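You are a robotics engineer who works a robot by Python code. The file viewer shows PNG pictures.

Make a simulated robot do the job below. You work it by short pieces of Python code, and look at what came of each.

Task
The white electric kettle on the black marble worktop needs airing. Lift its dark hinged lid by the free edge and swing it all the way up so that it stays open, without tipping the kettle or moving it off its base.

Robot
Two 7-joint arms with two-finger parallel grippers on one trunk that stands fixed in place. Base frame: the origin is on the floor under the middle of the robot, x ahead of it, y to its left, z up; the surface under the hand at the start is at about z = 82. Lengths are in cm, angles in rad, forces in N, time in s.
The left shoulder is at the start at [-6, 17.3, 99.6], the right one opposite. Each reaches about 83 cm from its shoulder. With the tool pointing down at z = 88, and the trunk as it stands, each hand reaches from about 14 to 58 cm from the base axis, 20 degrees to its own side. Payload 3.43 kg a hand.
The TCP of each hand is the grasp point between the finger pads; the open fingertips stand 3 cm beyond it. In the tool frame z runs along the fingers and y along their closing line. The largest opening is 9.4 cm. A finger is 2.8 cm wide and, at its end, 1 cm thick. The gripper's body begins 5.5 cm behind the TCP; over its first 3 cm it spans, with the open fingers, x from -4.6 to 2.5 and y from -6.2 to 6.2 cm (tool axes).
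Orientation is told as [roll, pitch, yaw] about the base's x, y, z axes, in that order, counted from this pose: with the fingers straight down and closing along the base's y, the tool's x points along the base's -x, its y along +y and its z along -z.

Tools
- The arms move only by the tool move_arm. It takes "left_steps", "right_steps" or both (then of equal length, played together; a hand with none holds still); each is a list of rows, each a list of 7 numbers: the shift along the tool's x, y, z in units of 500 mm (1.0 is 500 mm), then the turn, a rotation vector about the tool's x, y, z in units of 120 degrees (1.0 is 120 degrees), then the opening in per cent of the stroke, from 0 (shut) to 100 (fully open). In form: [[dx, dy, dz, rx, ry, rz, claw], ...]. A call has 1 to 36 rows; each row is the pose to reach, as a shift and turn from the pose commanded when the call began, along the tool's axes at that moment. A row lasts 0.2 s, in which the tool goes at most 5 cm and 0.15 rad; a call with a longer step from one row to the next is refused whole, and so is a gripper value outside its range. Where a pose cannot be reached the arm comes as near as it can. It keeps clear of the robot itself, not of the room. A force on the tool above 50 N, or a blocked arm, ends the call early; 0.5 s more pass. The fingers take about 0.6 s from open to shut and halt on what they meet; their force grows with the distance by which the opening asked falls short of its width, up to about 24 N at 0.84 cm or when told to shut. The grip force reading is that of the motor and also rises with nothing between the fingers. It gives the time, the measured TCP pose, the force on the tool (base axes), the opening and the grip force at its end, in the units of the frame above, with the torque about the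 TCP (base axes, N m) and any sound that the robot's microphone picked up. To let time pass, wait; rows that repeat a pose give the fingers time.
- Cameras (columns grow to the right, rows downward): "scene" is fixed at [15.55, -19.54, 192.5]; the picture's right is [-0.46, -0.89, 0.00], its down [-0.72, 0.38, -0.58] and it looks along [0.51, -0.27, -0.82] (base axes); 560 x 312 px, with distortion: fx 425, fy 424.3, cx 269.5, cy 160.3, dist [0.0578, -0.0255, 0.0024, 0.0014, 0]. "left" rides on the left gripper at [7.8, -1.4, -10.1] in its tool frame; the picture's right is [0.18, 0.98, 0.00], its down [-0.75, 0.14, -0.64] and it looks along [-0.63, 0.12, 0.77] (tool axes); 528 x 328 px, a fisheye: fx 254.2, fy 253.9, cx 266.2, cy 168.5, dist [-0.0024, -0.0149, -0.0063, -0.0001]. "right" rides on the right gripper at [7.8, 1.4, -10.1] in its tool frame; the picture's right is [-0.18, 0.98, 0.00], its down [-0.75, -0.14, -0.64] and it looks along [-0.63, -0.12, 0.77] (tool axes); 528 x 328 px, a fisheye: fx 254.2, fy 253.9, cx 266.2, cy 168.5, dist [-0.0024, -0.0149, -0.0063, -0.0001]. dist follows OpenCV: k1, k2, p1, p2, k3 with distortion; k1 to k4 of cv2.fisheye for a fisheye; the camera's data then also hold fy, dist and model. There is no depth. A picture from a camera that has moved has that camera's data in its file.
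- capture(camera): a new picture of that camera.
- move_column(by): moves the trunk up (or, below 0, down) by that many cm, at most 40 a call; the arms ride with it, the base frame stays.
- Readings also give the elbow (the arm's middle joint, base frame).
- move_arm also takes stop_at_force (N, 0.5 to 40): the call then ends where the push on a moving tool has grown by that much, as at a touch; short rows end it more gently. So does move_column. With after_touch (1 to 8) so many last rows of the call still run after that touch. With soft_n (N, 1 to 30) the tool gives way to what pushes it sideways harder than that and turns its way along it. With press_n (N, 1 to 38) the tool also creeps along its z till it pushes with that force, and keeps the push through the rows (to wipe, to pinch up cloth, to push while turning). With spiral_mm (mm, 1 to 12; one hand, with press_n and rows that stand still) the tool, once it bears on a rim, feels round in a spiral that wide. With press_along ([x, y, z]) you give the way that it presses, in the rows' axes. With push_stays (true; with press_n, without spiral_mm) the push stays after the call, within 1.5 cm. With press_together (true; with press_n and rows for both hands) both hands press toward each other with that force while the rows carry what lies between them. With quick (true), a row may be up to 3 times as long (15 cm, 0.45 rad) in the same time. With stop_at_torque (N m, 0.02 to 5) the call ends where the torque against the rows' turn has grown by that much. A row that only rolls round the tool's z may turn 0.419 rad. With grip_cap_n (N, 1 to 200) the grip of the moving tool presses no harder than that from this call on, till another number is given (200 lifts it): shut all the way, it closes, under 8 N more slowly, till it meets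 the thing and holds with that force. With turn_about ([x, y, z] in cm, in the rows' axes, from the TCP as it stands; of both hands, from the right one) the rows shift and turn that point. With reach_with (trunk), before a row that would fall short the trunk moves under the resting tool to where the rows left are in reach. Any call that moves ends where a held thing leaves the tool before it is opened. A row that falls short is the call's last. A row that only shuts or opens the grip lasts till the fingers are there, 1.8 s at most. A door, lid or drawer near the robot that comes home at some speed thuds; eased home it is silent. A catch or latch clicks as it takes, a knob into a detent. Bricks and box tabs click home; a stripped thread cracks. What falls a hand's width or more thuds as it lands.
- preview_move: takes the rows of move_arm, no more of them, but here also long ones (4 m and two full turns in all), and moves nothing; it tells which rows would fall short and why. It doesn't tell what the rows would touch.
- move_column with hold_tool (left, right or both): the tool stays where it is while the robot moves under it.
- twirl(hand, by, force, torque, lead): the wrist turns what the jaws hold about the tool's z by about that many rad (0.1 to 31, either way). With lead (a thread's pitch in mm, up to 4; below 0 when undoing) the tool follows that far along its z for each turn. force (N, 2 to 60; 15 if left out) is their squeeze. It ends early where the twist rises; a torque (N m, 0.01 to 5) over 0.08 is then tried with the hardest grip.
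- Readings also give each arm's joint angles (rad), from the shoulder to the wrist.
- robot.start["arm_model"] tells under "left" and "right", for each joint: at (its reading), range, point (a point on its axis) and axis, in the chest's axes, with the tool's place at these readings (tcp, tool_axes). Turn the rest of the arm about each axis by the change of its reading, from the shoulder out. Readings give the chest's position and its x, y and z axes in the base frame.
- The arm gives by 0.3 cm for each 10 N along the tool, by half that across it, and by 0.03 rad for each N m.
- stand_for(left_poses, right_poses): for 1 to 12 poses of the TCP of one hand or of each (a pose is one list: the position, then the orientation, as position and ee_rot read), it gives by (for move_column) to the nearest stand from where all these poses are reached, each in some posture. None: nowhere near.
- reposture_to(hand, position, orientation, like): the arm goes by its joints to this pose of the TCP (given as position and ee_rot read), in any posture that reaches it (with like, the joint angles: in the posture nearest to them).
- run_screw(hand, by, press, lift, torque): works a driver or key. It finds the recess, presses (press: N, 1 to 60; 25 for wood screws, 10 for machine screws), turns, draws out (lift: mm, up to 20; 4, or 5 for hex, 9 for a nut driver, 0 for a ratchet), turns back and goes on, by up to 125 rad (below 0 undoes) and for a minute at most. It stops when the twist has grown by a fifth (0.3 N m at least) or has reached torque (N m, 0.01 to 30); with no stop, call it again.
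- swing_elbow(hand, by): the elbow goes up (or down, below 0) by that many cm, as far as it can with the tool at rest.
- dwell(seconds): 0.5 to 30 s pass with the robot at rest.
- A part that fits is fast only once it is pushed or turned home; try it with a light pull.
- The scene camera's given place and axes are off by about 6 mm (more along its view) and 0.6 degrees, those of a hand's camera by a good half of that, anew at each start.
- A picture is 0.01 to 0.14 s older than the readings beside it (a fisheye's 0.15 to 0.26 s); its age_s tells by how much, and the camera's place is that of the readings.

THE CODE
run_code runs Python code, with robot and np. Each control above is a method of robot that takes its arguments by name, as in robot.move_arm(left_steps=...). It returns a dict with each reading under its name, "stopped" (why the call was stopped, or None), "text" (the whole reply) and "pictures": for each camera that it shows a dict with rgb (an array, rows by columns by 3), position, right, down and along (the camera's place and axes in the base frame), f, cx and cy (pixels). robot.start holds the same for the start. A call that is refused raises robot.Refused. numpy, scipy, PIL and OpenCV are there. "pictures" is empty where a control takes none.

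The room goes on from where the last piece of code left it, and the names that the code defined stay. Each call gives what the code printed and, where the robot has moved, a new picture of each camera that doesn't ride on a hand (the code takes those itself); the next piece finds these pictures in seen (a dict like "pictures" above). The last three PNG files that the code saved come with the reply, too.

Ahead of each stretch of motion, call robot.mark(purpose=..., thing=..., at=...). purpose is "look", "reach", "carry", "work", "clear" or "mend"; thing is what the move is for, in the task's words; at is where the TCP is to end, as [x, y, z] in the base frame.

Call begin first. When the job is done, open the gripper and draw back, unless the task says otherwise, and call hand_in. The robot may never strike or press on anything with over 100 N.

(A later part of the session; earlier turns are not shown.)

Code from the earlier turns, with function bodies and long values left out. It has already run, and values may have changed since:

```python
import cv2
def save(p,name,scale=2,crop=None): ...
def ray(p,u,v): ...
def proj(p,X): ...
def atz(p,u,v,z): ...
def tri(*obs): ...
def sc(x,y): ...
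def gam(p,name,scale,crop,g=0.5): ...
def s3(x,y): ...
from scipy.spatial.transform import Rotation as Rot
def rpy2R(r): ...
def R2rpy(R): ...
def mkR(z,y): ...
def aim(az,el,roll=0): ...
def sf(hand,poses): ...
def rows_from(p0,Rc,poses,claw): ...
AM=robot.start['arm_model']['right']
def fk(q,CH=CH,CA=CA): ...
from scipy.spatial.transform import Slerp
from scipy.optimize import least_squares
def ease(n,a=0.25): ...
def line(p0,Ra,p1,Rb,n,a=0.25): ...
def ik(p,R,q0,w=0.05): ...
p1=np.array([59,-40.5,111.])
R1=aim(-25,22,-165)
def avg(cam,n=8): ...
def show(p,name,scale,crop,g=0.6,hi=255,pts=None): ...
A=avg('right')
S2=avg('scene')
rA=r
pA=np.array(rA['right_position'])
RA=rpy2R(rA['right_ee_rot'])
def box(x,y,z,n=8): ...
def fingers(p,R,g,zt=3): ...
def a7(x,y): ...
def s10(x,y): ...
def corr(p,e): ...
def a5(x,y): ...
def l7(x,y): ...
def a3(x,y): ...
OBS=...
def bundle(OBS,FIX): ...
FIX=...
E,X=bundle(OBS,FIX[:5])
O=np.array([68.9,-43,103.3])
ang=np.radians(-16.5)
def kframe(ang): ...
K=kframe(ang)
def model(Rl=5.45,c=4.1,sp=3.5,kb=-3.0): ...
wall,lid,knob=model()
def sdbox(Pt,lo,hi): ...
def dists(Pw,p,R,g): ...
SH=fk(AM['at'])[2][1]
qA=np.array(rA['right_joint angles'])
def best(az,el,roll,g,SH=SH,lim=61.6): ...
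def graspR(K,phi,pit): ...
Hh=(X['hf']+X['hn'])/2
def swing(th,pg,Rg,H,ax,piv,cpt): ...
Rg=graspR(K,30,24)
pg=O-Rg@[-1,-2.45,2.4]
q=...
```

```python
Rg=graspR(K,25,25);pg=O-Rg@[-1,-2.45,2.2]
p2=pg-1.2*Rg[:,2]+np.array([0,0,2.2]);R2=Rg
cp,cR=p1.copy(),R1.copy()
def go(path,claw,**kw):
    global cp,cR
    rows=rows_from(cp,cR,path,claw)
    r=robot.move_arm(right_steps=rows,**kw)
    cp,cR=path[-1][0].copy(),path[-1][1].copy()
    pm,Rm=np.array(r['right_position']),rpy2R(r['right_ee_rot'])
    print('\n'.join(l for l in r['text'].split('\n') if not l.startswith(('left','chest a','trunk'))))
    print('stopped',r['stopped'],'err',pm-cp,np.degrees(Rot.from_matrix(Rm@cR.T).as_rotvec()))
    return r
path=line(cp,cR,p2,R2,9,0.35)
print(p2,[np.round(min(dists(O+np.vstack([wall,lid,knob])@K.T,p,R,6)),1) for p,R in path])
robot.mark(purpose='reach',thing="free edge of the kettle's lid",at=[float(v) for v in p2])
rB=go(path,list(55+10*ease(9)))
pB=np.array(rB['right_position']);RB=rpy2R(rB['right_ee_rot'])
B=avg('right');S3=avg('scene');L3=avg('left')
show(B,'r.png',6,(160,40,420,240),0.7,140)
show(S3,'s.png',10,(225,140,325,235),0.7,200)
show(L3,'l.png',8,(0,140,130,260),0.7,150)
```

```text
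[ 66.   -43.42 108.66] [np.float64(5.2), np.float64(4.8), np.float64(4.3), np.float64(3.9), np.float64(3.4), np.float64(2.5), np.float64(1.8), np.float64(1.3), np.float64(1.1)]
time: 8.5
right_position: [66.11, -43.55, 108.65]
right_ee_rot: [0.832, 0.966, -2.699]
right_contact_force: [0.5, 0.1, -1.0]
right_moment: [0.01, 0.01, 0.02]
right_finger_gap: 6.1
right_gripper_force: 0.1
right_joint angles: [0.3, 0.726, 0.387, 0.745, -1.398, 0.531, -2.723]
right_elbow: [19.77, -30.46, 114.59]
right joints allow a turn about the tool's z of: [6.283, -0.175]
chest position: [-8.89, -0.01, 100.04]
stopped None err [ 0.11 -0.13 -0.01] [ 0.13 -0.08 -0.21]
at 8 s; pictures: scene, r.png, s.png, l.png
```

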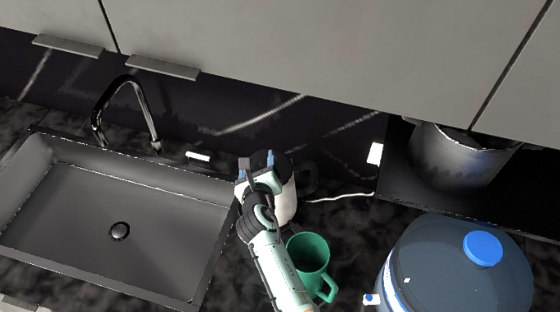

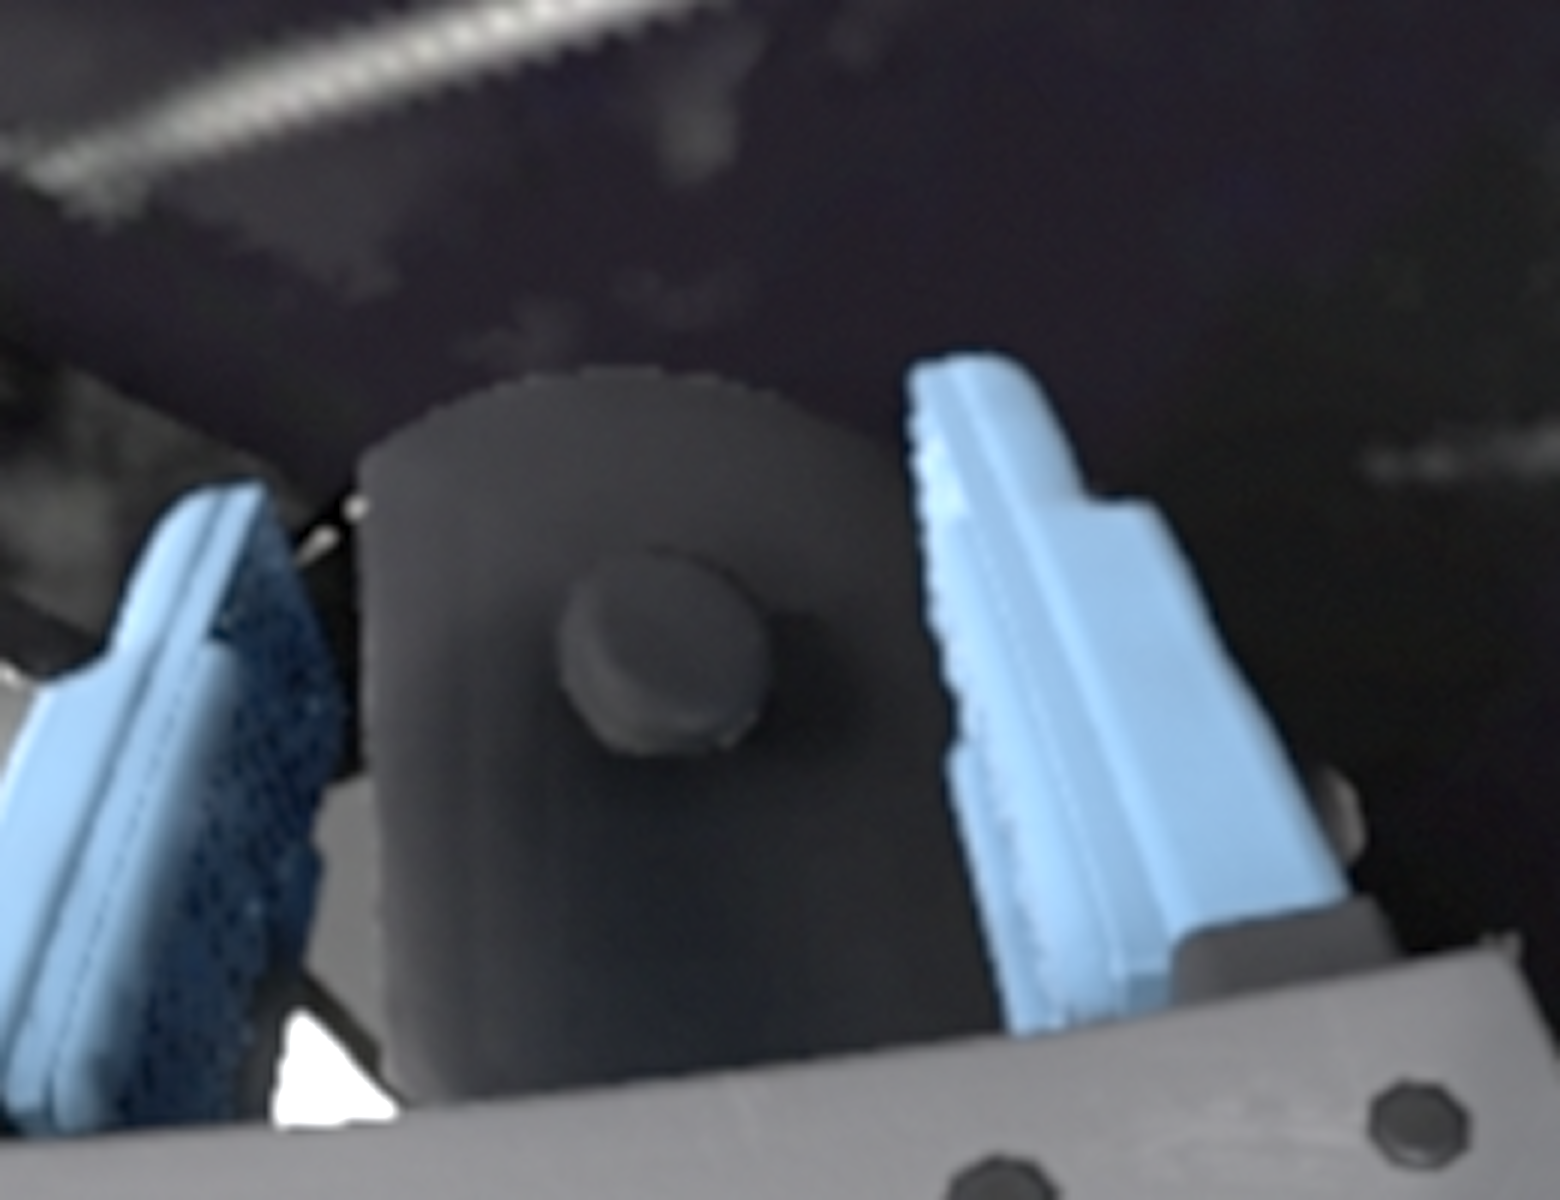

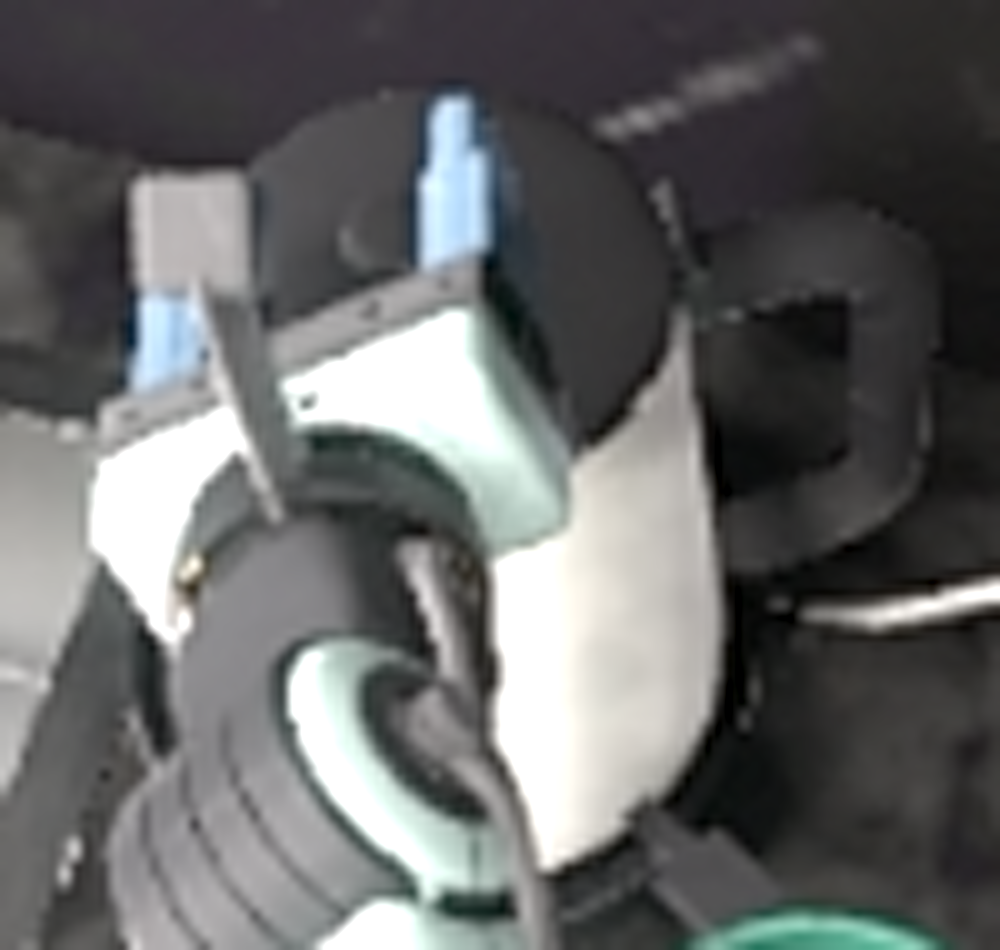

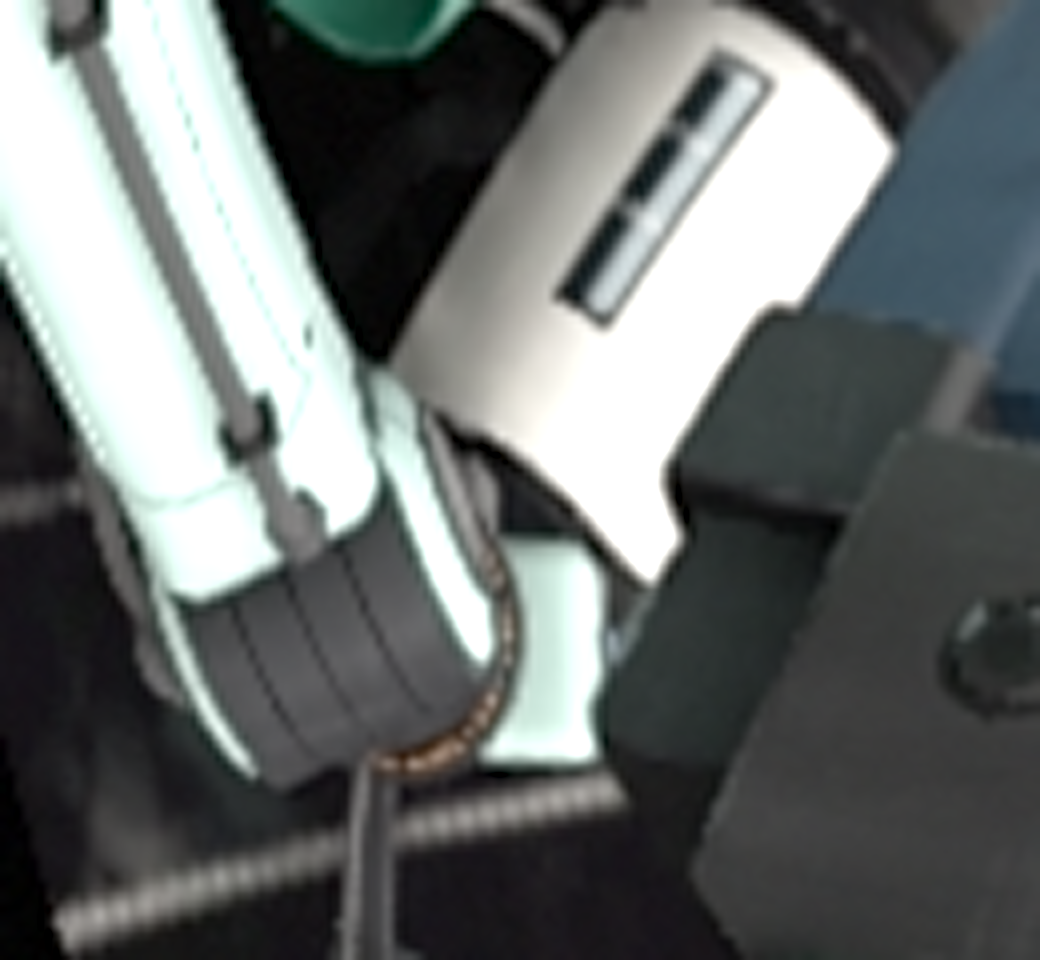

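```python
def b6(x,y): return (160+x/6-.5,40+y/6-.5)
OBS['far'].append(('r',B,b6(358,465),1.5))
OBS['near'].append(('r',B,b6(392,1095),3))
OBS['knob'].append(('r',B,b6(675,638),1))
OBS['knobc']=[('r',A,a7(382,322),.7),('r',B,b6(664,653),.7),('s',S2,s10(388,240),.5)]
FIX2=FIX[:5]+[('r',B,b6(908,368),1,pB,RB,(1.4,3.05,3)),('r',B,b6(263,482),1,pB,RB,(1.4,-3.05,3)),('r',B,b6(347,712),1.5,pB,RB,(-1.4,-3.05,3)),('s',S3,s10(452,92),1,pB,RB,(1.4,3.55,3))]
E,X=bundle(OBS,FIX2)
Ac,Bc,Sc=corr(A,E['r']),corr(B,E['r']),corr(S2,E['s'])
rimA=[(200,312),(260,240),(350,165),(450,115),(550,88),(650,82),(750,98),(830,135),(900,200),(950,275),(965,340),(955,430),(925,520),(880,590),(600,755),(520,772),(440,772),(380,755)]
rimB=[(380,445),(440,408),(520,378),(620,368),(720,380),(800,405),(870,440)]
chA=[(200,410),(250,535),(290,625),(330,705)];chB=[(360,520),(363,650),(372,780),(380,900),(385,1040)]
for z in (102.5,103,103.5,104):
    a=np.array([atz(Ac,*a7(*u),z) for u in rimA])[:,:2];b=np.array([atz(Bc,*b6(*u),z) for u in rimB])[:,:2]
    f=least_squares(lambda x:np.linalg.norm(a-x[:2],axis=1)-x[2],[68,-47,5])
    ca=np.array([(atz(Ac,*a7(*u),z)-O)@K for u in chA]);cb=np.array([(atz(Bc,*b6(*u),z)-O)@K for u in chB])
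    print(z,f.x,(np.r_[f.x[:2],z]-O)@K,f.fun.std().round(2),np.linalg.norm(b-f.x[:2],axis=1)-f.x[2]);print('  ',ca[:,0],ca[:,1],cb[:,0],cb[:,1])
for n in X: print(n,(X[n]-O)@K)
W=[(O+wall[wall[:,2]==0]@K.T,(0,255,0)),(O+knob@K.T,(255,255,0)),(O+lid[lid[:,1]==0]@K.T,(255,0,255))]
show(Ac,'r.png',7,(220,40,420,165),0.8,120,W)
show(Bc,'r2.png',6,(160,40,420,240),0.6,140,W+[(fingers(pB,RB,6.4),(255,0,0))])
```

```text
cost 18.962173093401226 46
[[ 0.1   0.54  0.19 -0.45  0.18  0.11]
 [ 0.4  -0.07  0.28 -0.08 -0.15  0.21]
 [ 0.06  0.17  0.28 -0.3   0.49 -0.31]] [ 0.09 -0.02]
far [ 72.84 -43.99 103.39] [0.4  0.17 0.48]
near [ 64.87 -41.82 103.68] [0.28 0.14 0.48]
spout [ 70.13 -39.64 102.95] [0.48 0.13 0.54]
knob [ 68.27 -45.96 105.74] [0.18 0.12 0.21]
hf [ 67.71 -53.53 103.4 ] [0.56 0.4  0.67]
hn [ 64.77 -52.73 103.72] [0.58 0.46 0.78]
gt [ 62.15 -44.37  97.61] [0.42 0.29 0.62]
gb [ 60.7  -43.63  87.28] [0.45 0.3  0.71]
tap [ 32.24 -55.15  89.38] [0.3  0.54 0.82]
jug [ 44.69 -44.67 101.63] [0.36 0.32 0.56]
drain [91.89 -4.8  64.51] [1.71 0.4  2.26]
knobc [ 68.3  -45.94 105.37] [0.14 0.1  0.17]
102.5 [ 68.6  -47.35   6.43] [ 0.95 -4.25 -0.8 ] 0.11 [-0.54 -0.5  -0.41 -0.35 -0.29 -0.24 -0.19]
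   [ 3.84  0.87 -1.04 -2.64] [0.25 0.27 0.23 0.14] [ 3.81  1.77 -0.08 -1.66 -3.39] [ 0.15  0.1  -0.01 -0.08 -0.1 ]
103 [ 68.14 -47.18   6.25] [ 0.46 -4.23 -0.3 ] 0.11 [-0.28 -0.23 -0.15 -0.12 -0.1  -0.1  -0.1 ]
   [ 3.27  0.38 -1.48 -3.03] [0.15 0.17 0.13 0.04] [ 3.46  1.48 -0.32 -1.85 -3.53] [ 0.2   0.15  0.04 -0.03 -0.04]
103.5 [ 67.67 -47.02   6.08] [-0.03 -4.21  0.2 ] 0.1 [-0.01  0.04  0.11  0.11  0.09  0.05 -0.  ]
   [ 2.7  -0.11 -1.92 -3.43] [ 0.05  0.07  0.03 -0.05] [ 3.1   1.18 -0.56 -2.04 -3.67] [0.25 0.2  0.1  0.03 0.02]
104 [ 67.21 -46.86   5.9 ] [-0.53 -4.18  0.7 ] 0.1 [0.26 0.31 0.37 0.35 0.28 0.21 0.11]
   [ 2.13 -0.6  -2.36 -3.82] [-0.05 -0.03 -0.07 -0.15] [ 2.75  0.89 -0.8  -2.24 -3.82] [0.3  0.25 0.15 0.09 0.07]
far [4.06 0.17 0.09]
near [-4.2  -0.01  0.38]
spout [ 0.22  3.57 -0.35]
knob [ 0.24 -3.02  2.44]
hf [  1.85 -10.43   0.1 ]
hn [ -1.19 -10.5    0.42]
gt [-6.08 -3.23 -5.69]
gb [ -7.68  -2.94 -16.02]
tap [-31.7  -22.06 -13.92]
jug [-22.74  -8.48  -1.67]
drain [ 11.19  43.15 -38.79]
knobc [ 0.26 -2.99  2.07]
at 8 s; pictures: r.png, r2.png
```

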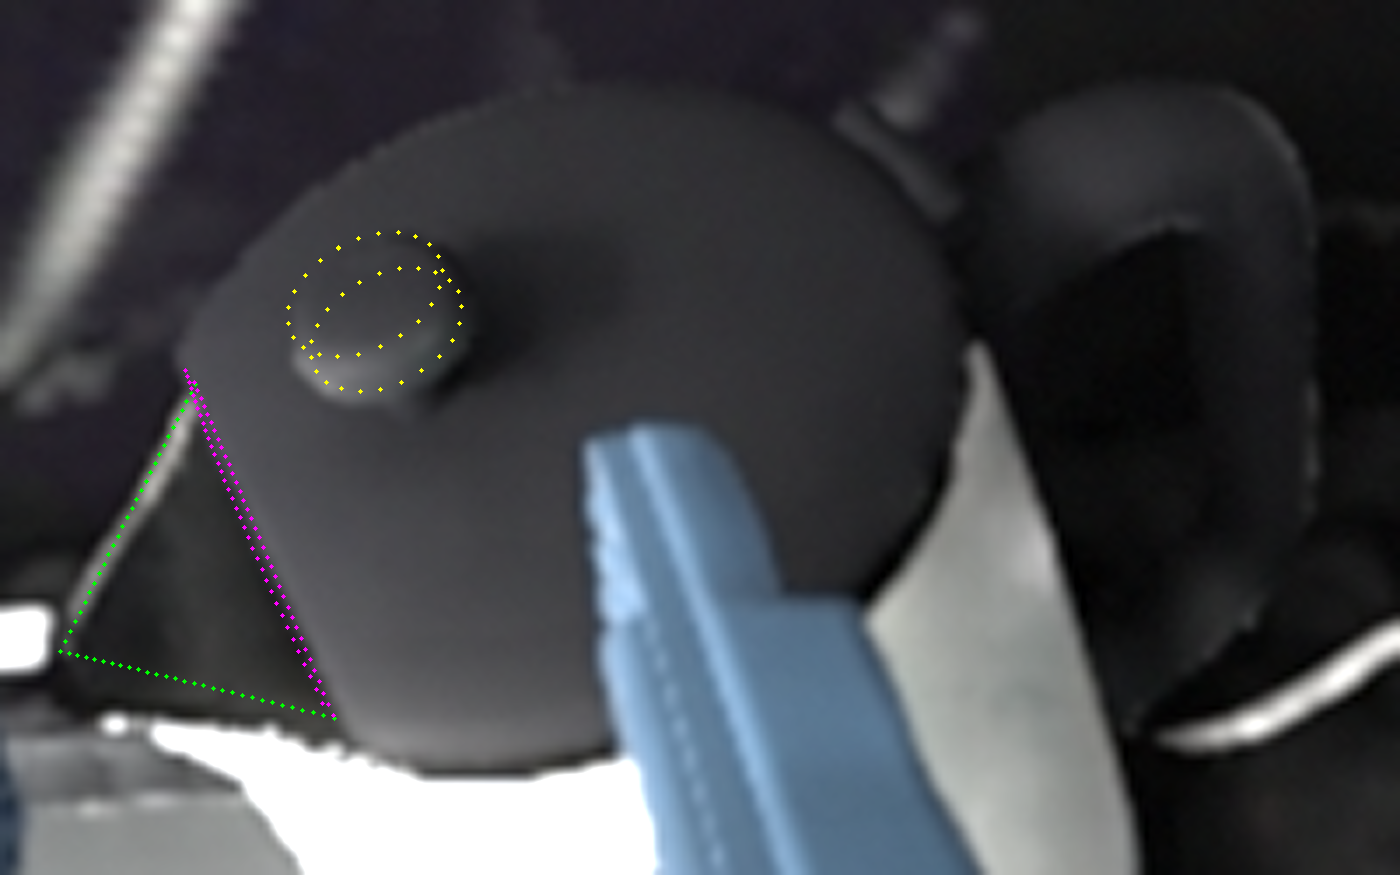

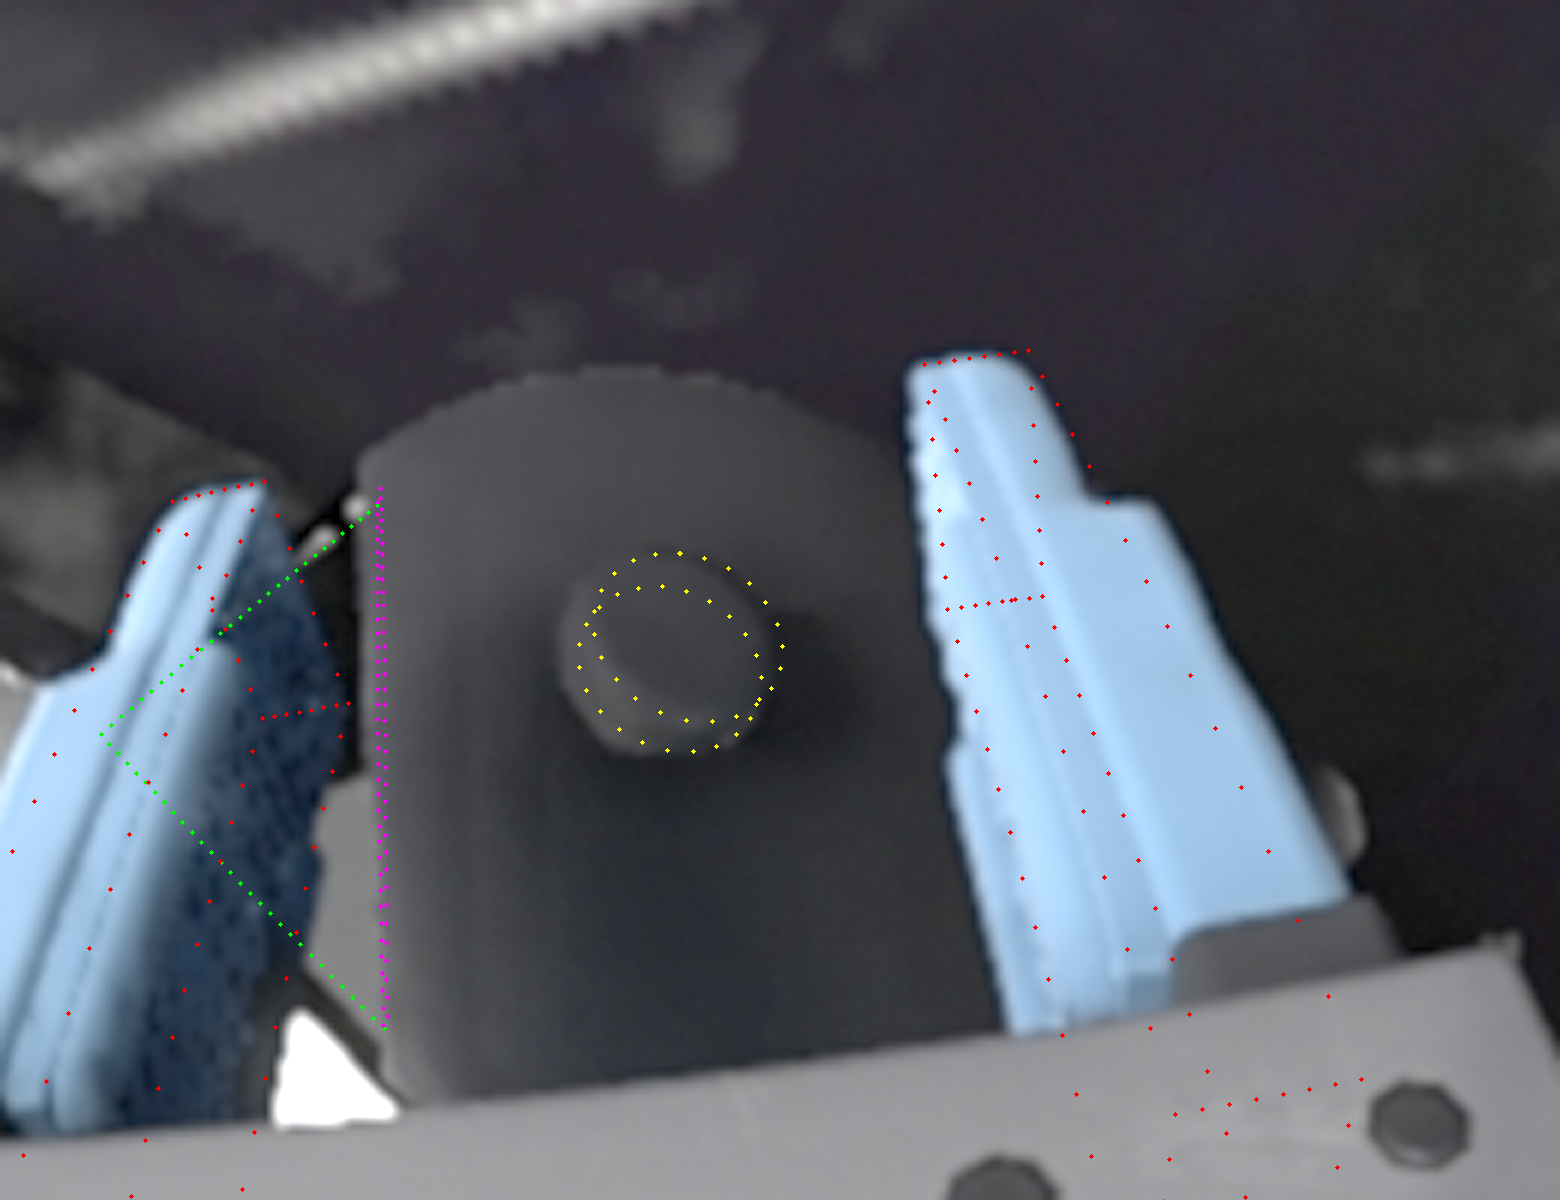

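```python
O=np.array([68.9,-43,103.3])+kframe(np.radians(-16.5))@[0.18,0.1,-0.1];K=kframe(np.radians(-15.0))
wall=np.array([[s*3.55*(1-t),(3.2-dz*.6)*t,-dz-.2] for s in (-1,1) for t in np.linspace(0,1,40) for dz in (0,.5,1)])
kc=(X['knobc']-O)@K;print(O,kc,[(X[n]-O)@K for n in('hf','hn','spout')])
knob=np.array([kc+[1.1*np.cos(t),1.1*np.sin(t),z] for t in np.linspace(0,2*np.pi,25) for z in (-.35,.3)])
lid=np.array([[a,b,.1+min(1.1*(1-(a*a+(b+4.3)**2)/6.15**2),-b*.5)] for a in np.arange(-6.2,6.2,.2) for b in np.arange(0,-10.6,-.3) if a*a+(b+4.3)**2<6.15**2])
for phi in (25,28):
 for pit in (25,27):
  for cx,cz in ((-1.1,2.1),(-1.0,2.1),(-0.9,2.1),(-1.15,1.8)):
    Rg=graspR(K,phi,pit)
    kl=(knob@K.T)@Rg;i=kl[:,1].argmax();w=kl[i,1]
    pg=O-Rg@[cx,-w/2,cz]
    q,e=ik(pg,Rg,np.array(rB['right_joint angles']))
    print(phi,pit,cx,cz,'w',round(w,2),'kc',kl[i]+[cx,-w/2,cz],'corner',(pg+Rg@[-1.4,-w/2,3]-O)@K,'wall',dists(O+wall@K.T,pg,Rg,w)[0].round(2),dists(O+wall@K.T,pg,Rg,w+.6)[0].round(2),'lid',dists(O+lid@K.T,pg,Rg,w)[1].round(2),pg,round(np.linalg.norm(pg-20.5*Rg[:,2]-SH),1),q[[3,6]])
```

```text
[ 69.1  -42.96 103.2 ] [-0.   -3.09  2.17] [array([  1.4 , -10.57,   0.2 ]), array([ -1.65, -10.56,   0.52]), array([ 0.13,  3.46, -0.25])]
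25 25 -1.1 2.1 w 4.84 kc [-0.68  2.42  1.9 ] corner [ 0.69 -0.28 -0.59] wall 0.21 0.16 lid 0.32 [ 67.35 -43.93 105.93] 60.8 [ 0.68 -2.78]
25 25 -1.0 2.1 w 4.84 kc [-0.58  2.42  1.9 ] corner [ 0.65 -0.31 -0.67] wall 0.14 0.09 lid 0.22 [ 67.3  -43.96 105.85] 60.8 [ 0.69 -2.77]
25 25 -0.9 2.1 w 4.84 kc [-0.48  2.42  1.9 ] corner [ 0.6  -0.35 -0.76] wall 0.06 0.05 lid 0.12 [ 67.25 -43.98 105.77] 60.7 [ 0.7  -2.76]
25 25 -1.15 1.8 w 4.84 kc [-0.73  2.42  1.6 ] corner [ 0.98 -0.31 -0.66] wall 0.08 0.02 lid 0.24 [ 67.62 -44.04 105.86] 61.1 [ 0.64 -2.82]
25 27 -1.1 2.1 w 4.84 kc [-0.69  2.42  1.89] corner [ 0.67 -0.29 -0.61] wall 0.26 0.21 lid 0.29 [ 67.42 -43.93 105.97] 61.3 [ 0.6  -2.88]
25 27 -1.0 2.1 w 4.84 kc [-0.59  2.42  1.89] corner [ 0.62 -0.32 -0.69] wall 0.2 0.14 lid 0.19 [ 67.37 -43.95 105.89] 61.3 [ 0.61 -2.87]
25 27 -0.9 2.1 w 4.84 kc [-0.49  2.42  1.89] corner [ 0.57 -0.36 -0.77] wall 0.13 0.07 lid 0.11 [ 67.31 -43.98 105.81] 61.2 [ 0.62 -2.86]
25 27 -1.15 1.8 w 4.84 kc [-0.74  2.42  1.59] corner [ 0.96 -0.32 -0.7 ] wall 0.11 0.08 lid 0.21 [ 67.69 -44.04 105.89] 61.6 [ 0.55 -2.92]
28 25 -1.1 2.1 w 4.86 kc [-0.91  2.43  2.01] corner [ 0.69 -0.31 -0.58] wall 0.14 0.11 lid 0.53 [ 67.39 -43.8  106.  ] 60.8 [ 0.69 -2.77]
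28 25 -1.0 2.1 w 4.86 kc [-0.81  2.43  2.01] corner [ 0.65 -0.35 -0.66] wall 0.08 0.03 lid 0.46 [ 67.33 -43.83 105.92] 60.7 [ 0.7  -2.76]
28 25 -0.9 2.1 w 4.86 kc [-0.71  2.43  2.01] corner [ 0.6  -0.39 -0.74] wall 0.02 -0.01 lid 0.38 [ 67.28 -43.86 105.84] 60.7 [ 0.7  -2.75]
28 25 -1.15 1.8 w 4.86 kc [-0.96  2.43  1.71] corner [ 0.98 -0.34 -0.65] wall 0.02 -0.02 lid 0.48 [ 67.66 -43.91 105.93] 61.0 [ 0.65 -2.81]
28 27 -1.1 2.1 w 4.86 kc [-0.91  2.43  2.  ] corner [ 0.67 -0.32 -0.6 ] wall 0.19 0.15 lid 0.51 [ 67.46 -43.79 106.05] 61.3 [ 0.61 -2.87]
28 27 -1.0 2.1 w 4.86 kc [-0.81  2.43  2.  ] corner [ 0.62 -0.36 -0.68] wall 0.13 0.09 lid 0.44 [ 67.4  -43.82 105.97] 61.2 [ 0.62 -2.86]
28 27 -0.9 2.1 w 4.86 kc [-0.71  2.43  2.  ] corner [ 0.57 -0.4  -0.75] wall 0.07 0.03 lid 0.36 [ 67.35 -43.85 105.89] 61.2 [ 0.63 -2.85]
28 27 -1.15 1.8 w 4.86 kc [-0.96  2.43  1.7 ] corner [ 0.96 -0.36 -0.68] wall 0.04 0.01 lid 0.46 [ 67.73 -43.91 105.97] 61.5 [ 0.56 -2.91]
at 8 s; pictures: none, as the robot has not moved
```

```python
Rg=graspR(K,26,26);cpt=np.array([-1.0,0,2.15]);pg=O-Rg@[-1.0,-2.425,2.15]
d=Rg.T@(cp-pg);print(d)
s=ease(7,0.35);sl=Slerp([0,1],Rot.from_matrix([cR,Rg]))
off=np.array([-0.05,0.06,0])
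path=[(pg+off*t+Rg@(d*[1-t,(1-t)**1.6,(1-t)**1.3]),sl(min(t,1)).as_matrix()) for t in np.minimum(s,1)]
cl=list(65-7.5*s)
print([np.round(dists(O+np.vstack([wall,lid,knob])@K.T,p,R,c*.094)[:2],2) for (p,R),c in zip(path,cl)])
pv=robot.preview_move(right_steps=rows_from(cp,cR,path,cl))['text'];print(pv)
if 'every row is in reach' in pv:
    robot.mark(purpose='reach',thing="free edge of the kettle's lid",at=[float(v) for v in pg])
    rC=go(path,cl,stop_at_force=3)
    pC=np.array(rC['right_position']);RC=rpy2R(rC['right_ee_rot'])
    C=corr(avg('right'),E['r']);S4=corr(avg('scene'),E['s']);L4=avg('left')
    W=[(O+wall[wall[:,2]>-.3]@K.T,(0,255,0)),(O+knob@K.T,(255,255,0)),(O+lid[lid[:,1]==0]@K.T,(255,0,255))]
    show(C,'r.png',6,(160,20,420,220),0.6,140,W)
    show(S4,'s.png',10,(225,140,325,235),0.7,200)
    print('edge in tool',RC.T@(O-pC),'knob',RC.T@(X['knobc']-pC))
```

```text
[ 1.66  1.1  -2.34]
[array([1.58, 2.07]), array([1.19, 1.58]), array([0.65, 1.01]), array([0.26, 0.65]), array([0.34, 0.41]), array([0.14, 0.28]), array([0.08, 0.24])]
every row is in reach
time: 10.5
right_position: [67.19, -43.98, 106.63]
right_ee_rot: [0.841, 0.947, -2.68]
right_contact_force: [-0.3, -3.0, 0.6]
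right_moment: [-0.08, 0.0, -0.05]
right_finger_gap: 5.48
right_gripper_force: 0.0
right_joint angles: [0.3, 0.806, 0.405, 0.644, -1.365, 0.524, -2.817]
right_elbow: [21.01, -29.64, 112.51]
right joints allow a turn about the tool's z of: [6.283, -0.175]
chest position: [-8.9, -0.03, 100.04]
stopped in row 7 (right hand): the force on the tool changed by as much as was asked; the commanded pose now lies on the row's line, as far along as the tool got
stopped stopped in row 7 (right hand): the force on the tool changed by as much as was asked; the commanded pose now lies on the row's line, as far along as the tool got err [-0.06 -0.15  0.71] [ 0.1  -0.37 -0.61]
edge in tool [-1.52 -2.85  2.46] knob [-0.95  0.87  2.23]
at 11 s; pictures: scene, r.png, s.png
```

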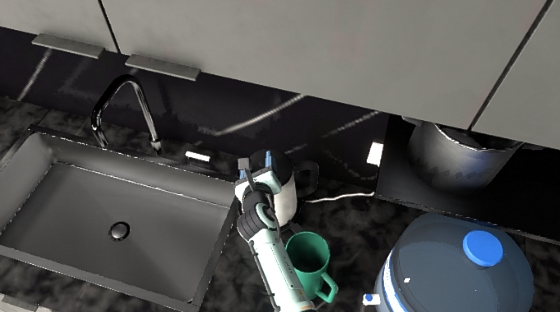

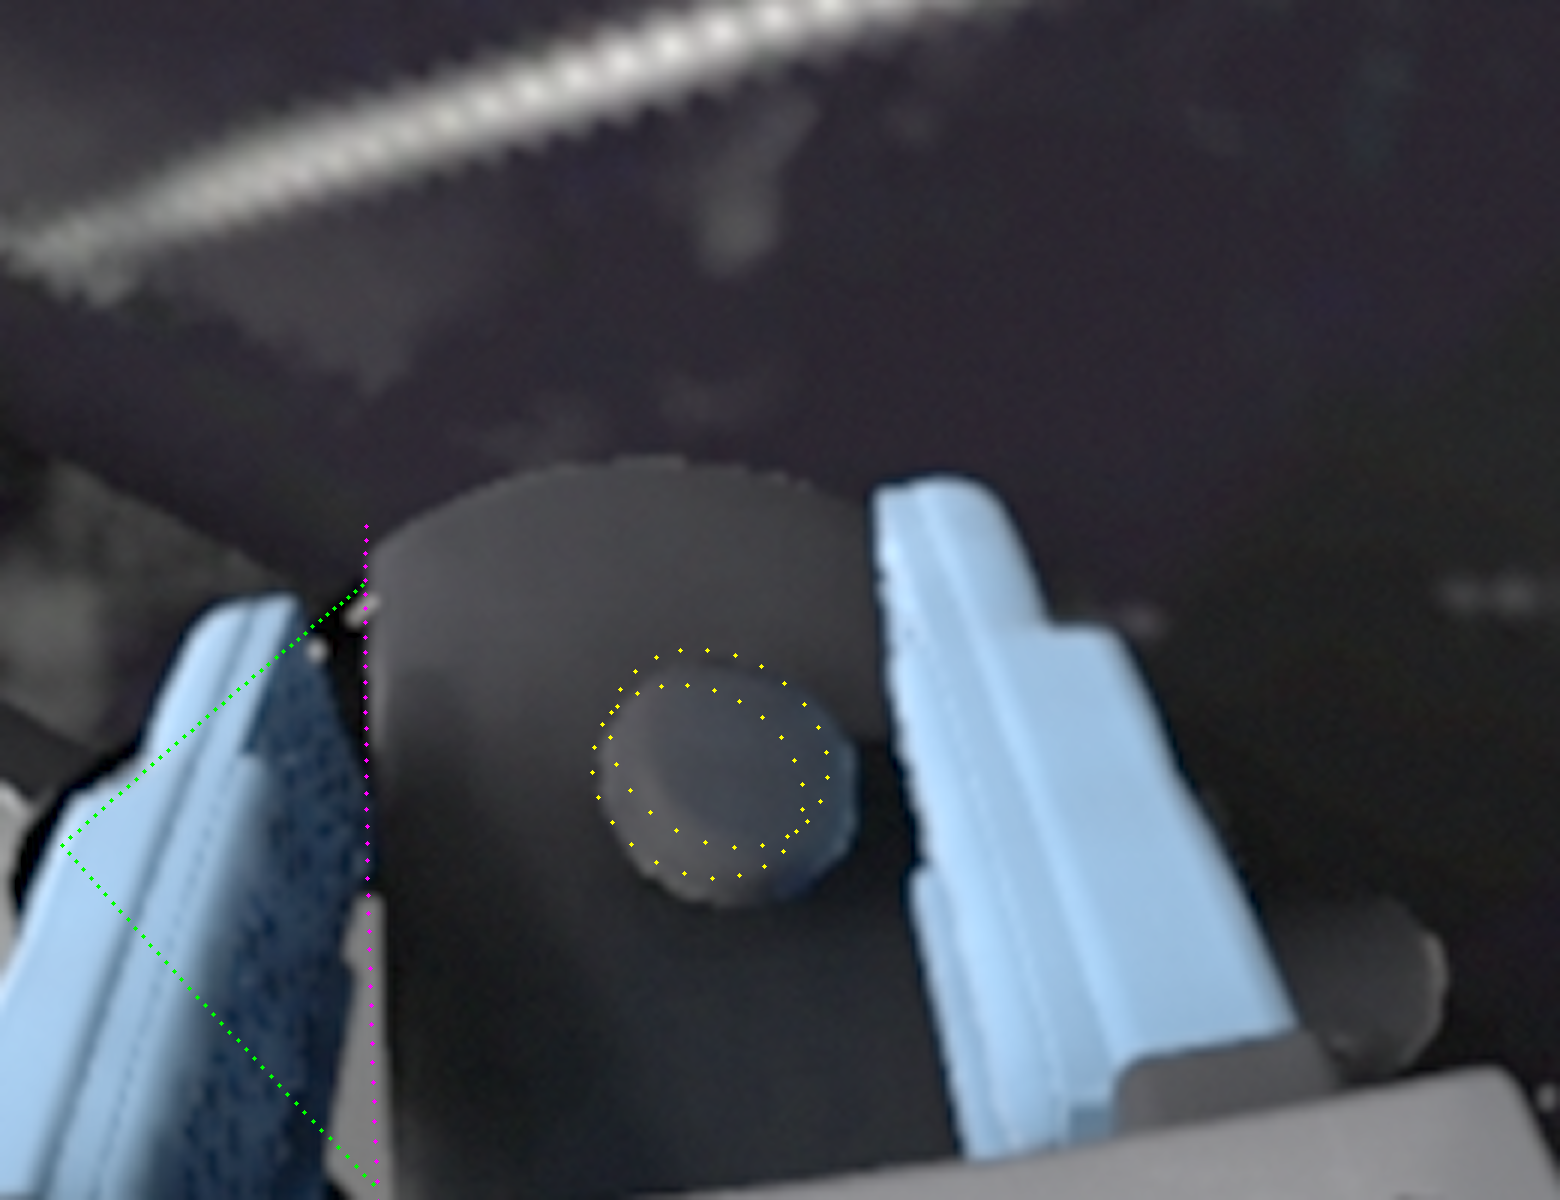

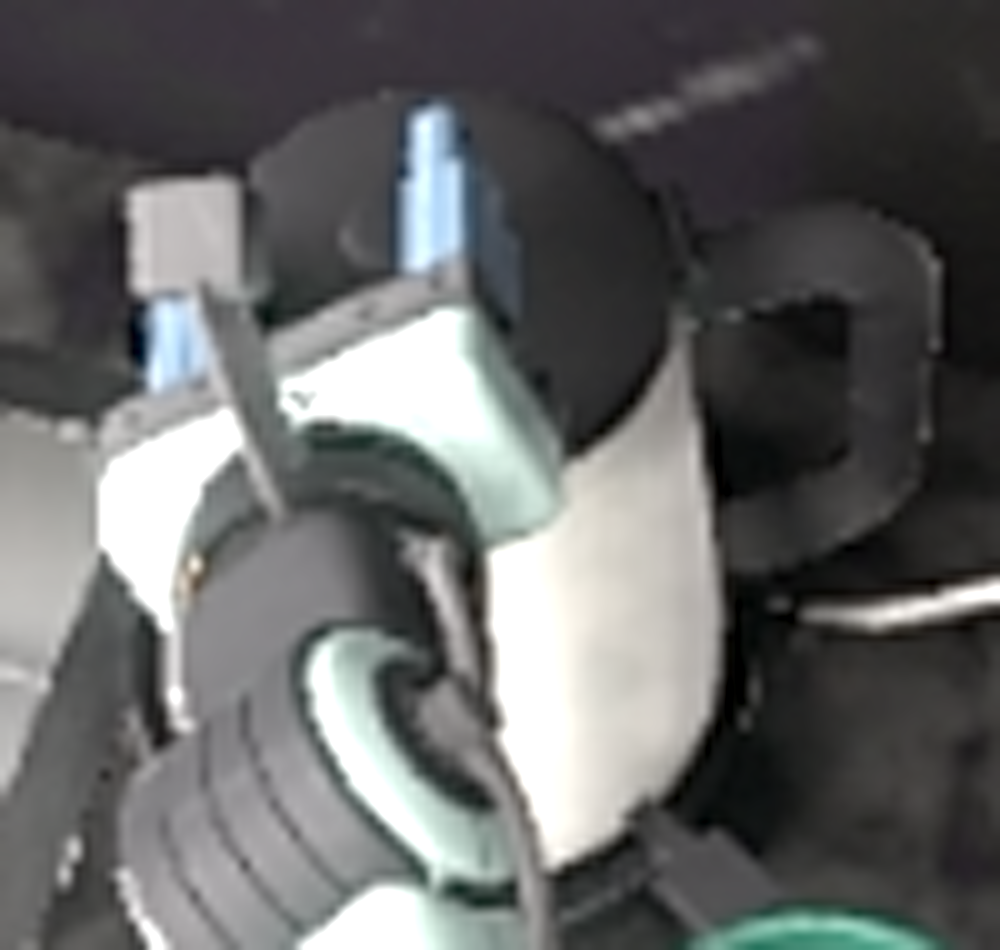

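```python
rr=robot.capture(camera='right');print(rr['text'])
Craw=avg('right')
def c6(x,y): return (160+x/6-.5,20+y/6-.5)
OBS['far'].append(('r',Craw,c6(372,555),1.5))
OBS['knobc'].append(('r',Craw,c6(729,783),.7))
OBS['spout'].append(('r',Craw,c6(15,880),2))
FIX3=FIX2+[('r',Craw,c6(873,490),1,pC,RC,(1.4,2.74,3)),('r',Craw,c6(298,595),1,pC,RC,(1.4,-2.74,3)),('s',S3,s10(432,102),1,pC,RC,(1.4,3.24,3))]
E2,X2=bundle(OBS,FIX3)
for n in X2: print(n,(X2[n]-O)@K)
for c,p,uv,s_ in OBS['knobc']: print(proj(corr(p,E2[c]),X2['knobc'])-uv,np.linalg.norm(corr(p,E2[c])['position']-X2['knobc']))
def shift(a,b,crop):
    g=lambda p:p['f32'][crop[1]:crop[3],crop[0]:crop[2]].mean(2).astype(np.float32)
    return cv2.findTransformECC(g(a),g(b),np.eye(2,3,dtype=np.float32),cv2.MOTION_TRANSLATION)[1][:,2]
print('kettle shift px',shift(S3,S4,(286,175,302,215)),shift(L3,L4,(65,142,102,184)))
show(C,'r.png',10,(140,100,260,230),0.5,120)
show(L4,'l.png',10,(30,160,130,260),0.7,200)
```

```text
taken
cost 35.04727149438448 58
[[ 0.1   0.53  0.44 -0.48  0.17  0.04]
 [ 0.39 -0.15  0.3  -0.28 -0.13  0.2 ]
 [ 0.03  0.18  0.3  -0.29  0.45 -0.35]] [ 0.07 -0.02]
far [ 72.72 -43.96 103.45] [0.36 0.16 0.46]
near [ 64.9  -41.83 103.63] [0.28 0.14 0.48]
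spout [ 69.54 -39.47 103.49] [0.3  0.1  0.41]
knob [ 68.28 -45.95 105.73] [0.17 0.12 0.21]
hf [ 67.61 -53.42 103.52] [0.56 0.4  0.66]
hn [ 64.67 -52.62 103.87] [0.58 0.46 0.78]
gt [ 62.06 -44.32  97.72] [0.41 0.29 0.62]
gb [ 60.59 -43.58  87.48] [0.44 0.3  0.7 ]
tap [ 32.26 -55.1   89.51] [0.3  0.53 0.81]
jug [ 44.67 -44.64 101.73] [0.35 0.32 0.55]
drain [91.55 -4.89 64.83] [1.68 0.4  2.23]
knobc [ 68.06 -45.85 105.62] [0.12 0.09 0.15]
far [ 3.76 -0.04  0.25]
near [-4.35  0.    0.43]
spout [-0.48  3.48  0.29]
knob [-0.02 -3.11  2.53]
hf [  1.27 -10.5    0.32]
hn [ -1.78 -10.48   0.67]
gt [-6.44 -3.14 -5.48]
gb [ -8.06  -2.8  -15.72]
tap [-32.44 -21.26 -13.69]
jug [-23.16  -7.95  -1.47]
drain [ 11.83  42.58 -38.37]
knobc [-0.26 -3.07  2.42]
[[-0.2   0.07]] 23.094753883737262
[[1.52 1.72]] 16.73472932799722
[[ 0.08 -0.04]] 104.42269233446726
[[-1.2  -1.48]] 14.484715035062402
kettle shift px [0.06 0.18] [0.04 0.05]
at 11 s; pictures: r.png, l.png
```

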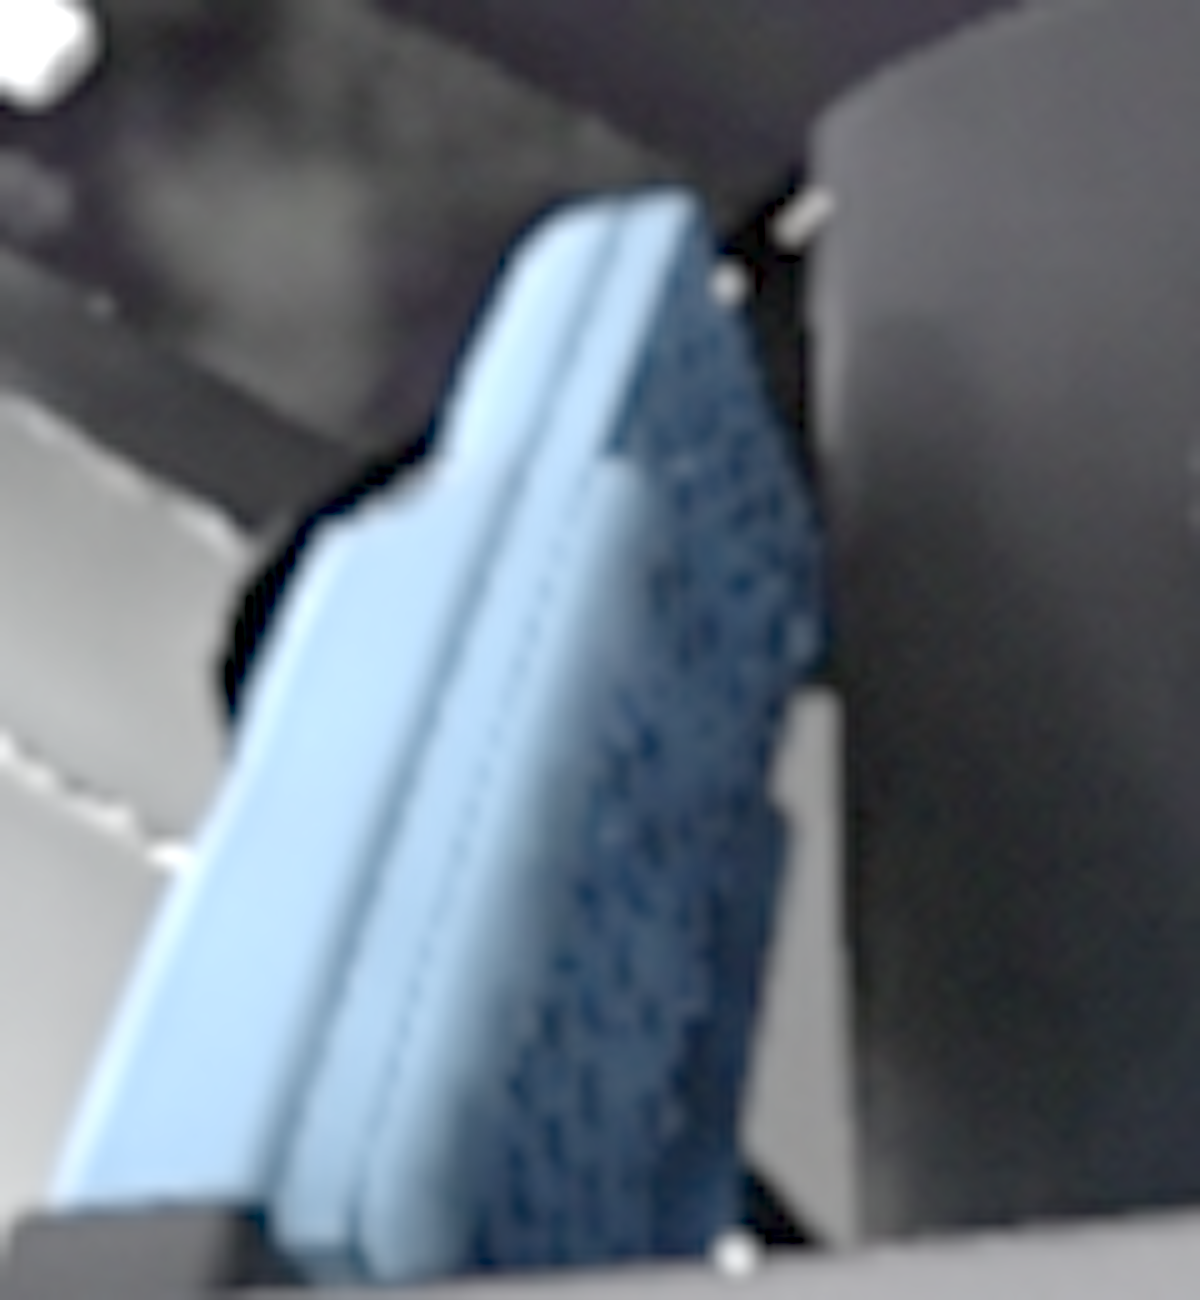

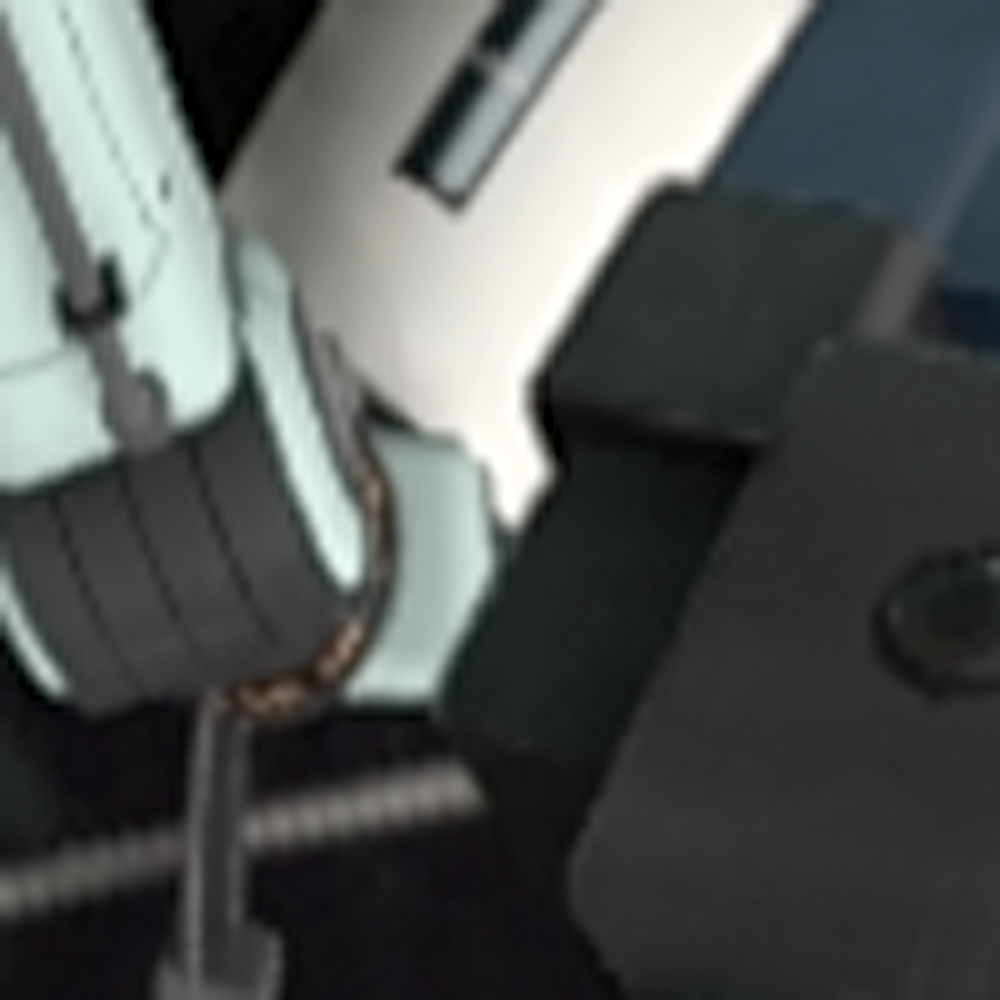

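```python
r=robot.dwell(seconds=1.0)
print('\n'.join(l for l in r['text'].split('\n') if not l.startswith(('left_j','chest a','trunk'))))
Bc=corr(B,E['r'])
show(Bc,'r2.png',14,(240,120,305,180),1,50)
show(C,'r.png',14,(250,120,315,180),1,50)
show(Ac,'r3.png',14,(245,55,310,115),1,60)
```

```text
time: 11.5
left_position: [29.33, -4.58, 122.27]
left_ee_rot: [0.0, 0.0, 0.0]
left_contact_force: [0.1, 0.2, -0.5]
left_mean force: [0.11, -0.06, 0.08]
left_moment: [0.01, 0.0, 0.01]
left_finger_gap: 9.4
left_gripper_force: 0.1
left_elbow: [7.82, 10.44, 127.98]
right_position: [67.22, -43.95, 106.64]
right_ee_rot: [0.845, 0.941, -2.669]
right_contact_force: [-1.4, -3.8, -0.1]
right_mean force: [-0.88, -2.63, 0.48]
right_moment: [-0.1, 0.09, -0.08]
right_finger_gap: 5.42
right_gripper_force: 0.0
right_joint angles: [0.3, 0.81, 0.408, 0.641, -1.361, 0.522, -2.831]
right_elbow: [21.16, -30.02, 112.3]
chest position: [-8.91, -0.04, 100.04]
at 12 s; pictures: scene, r2.png, r.png, r3.png
```

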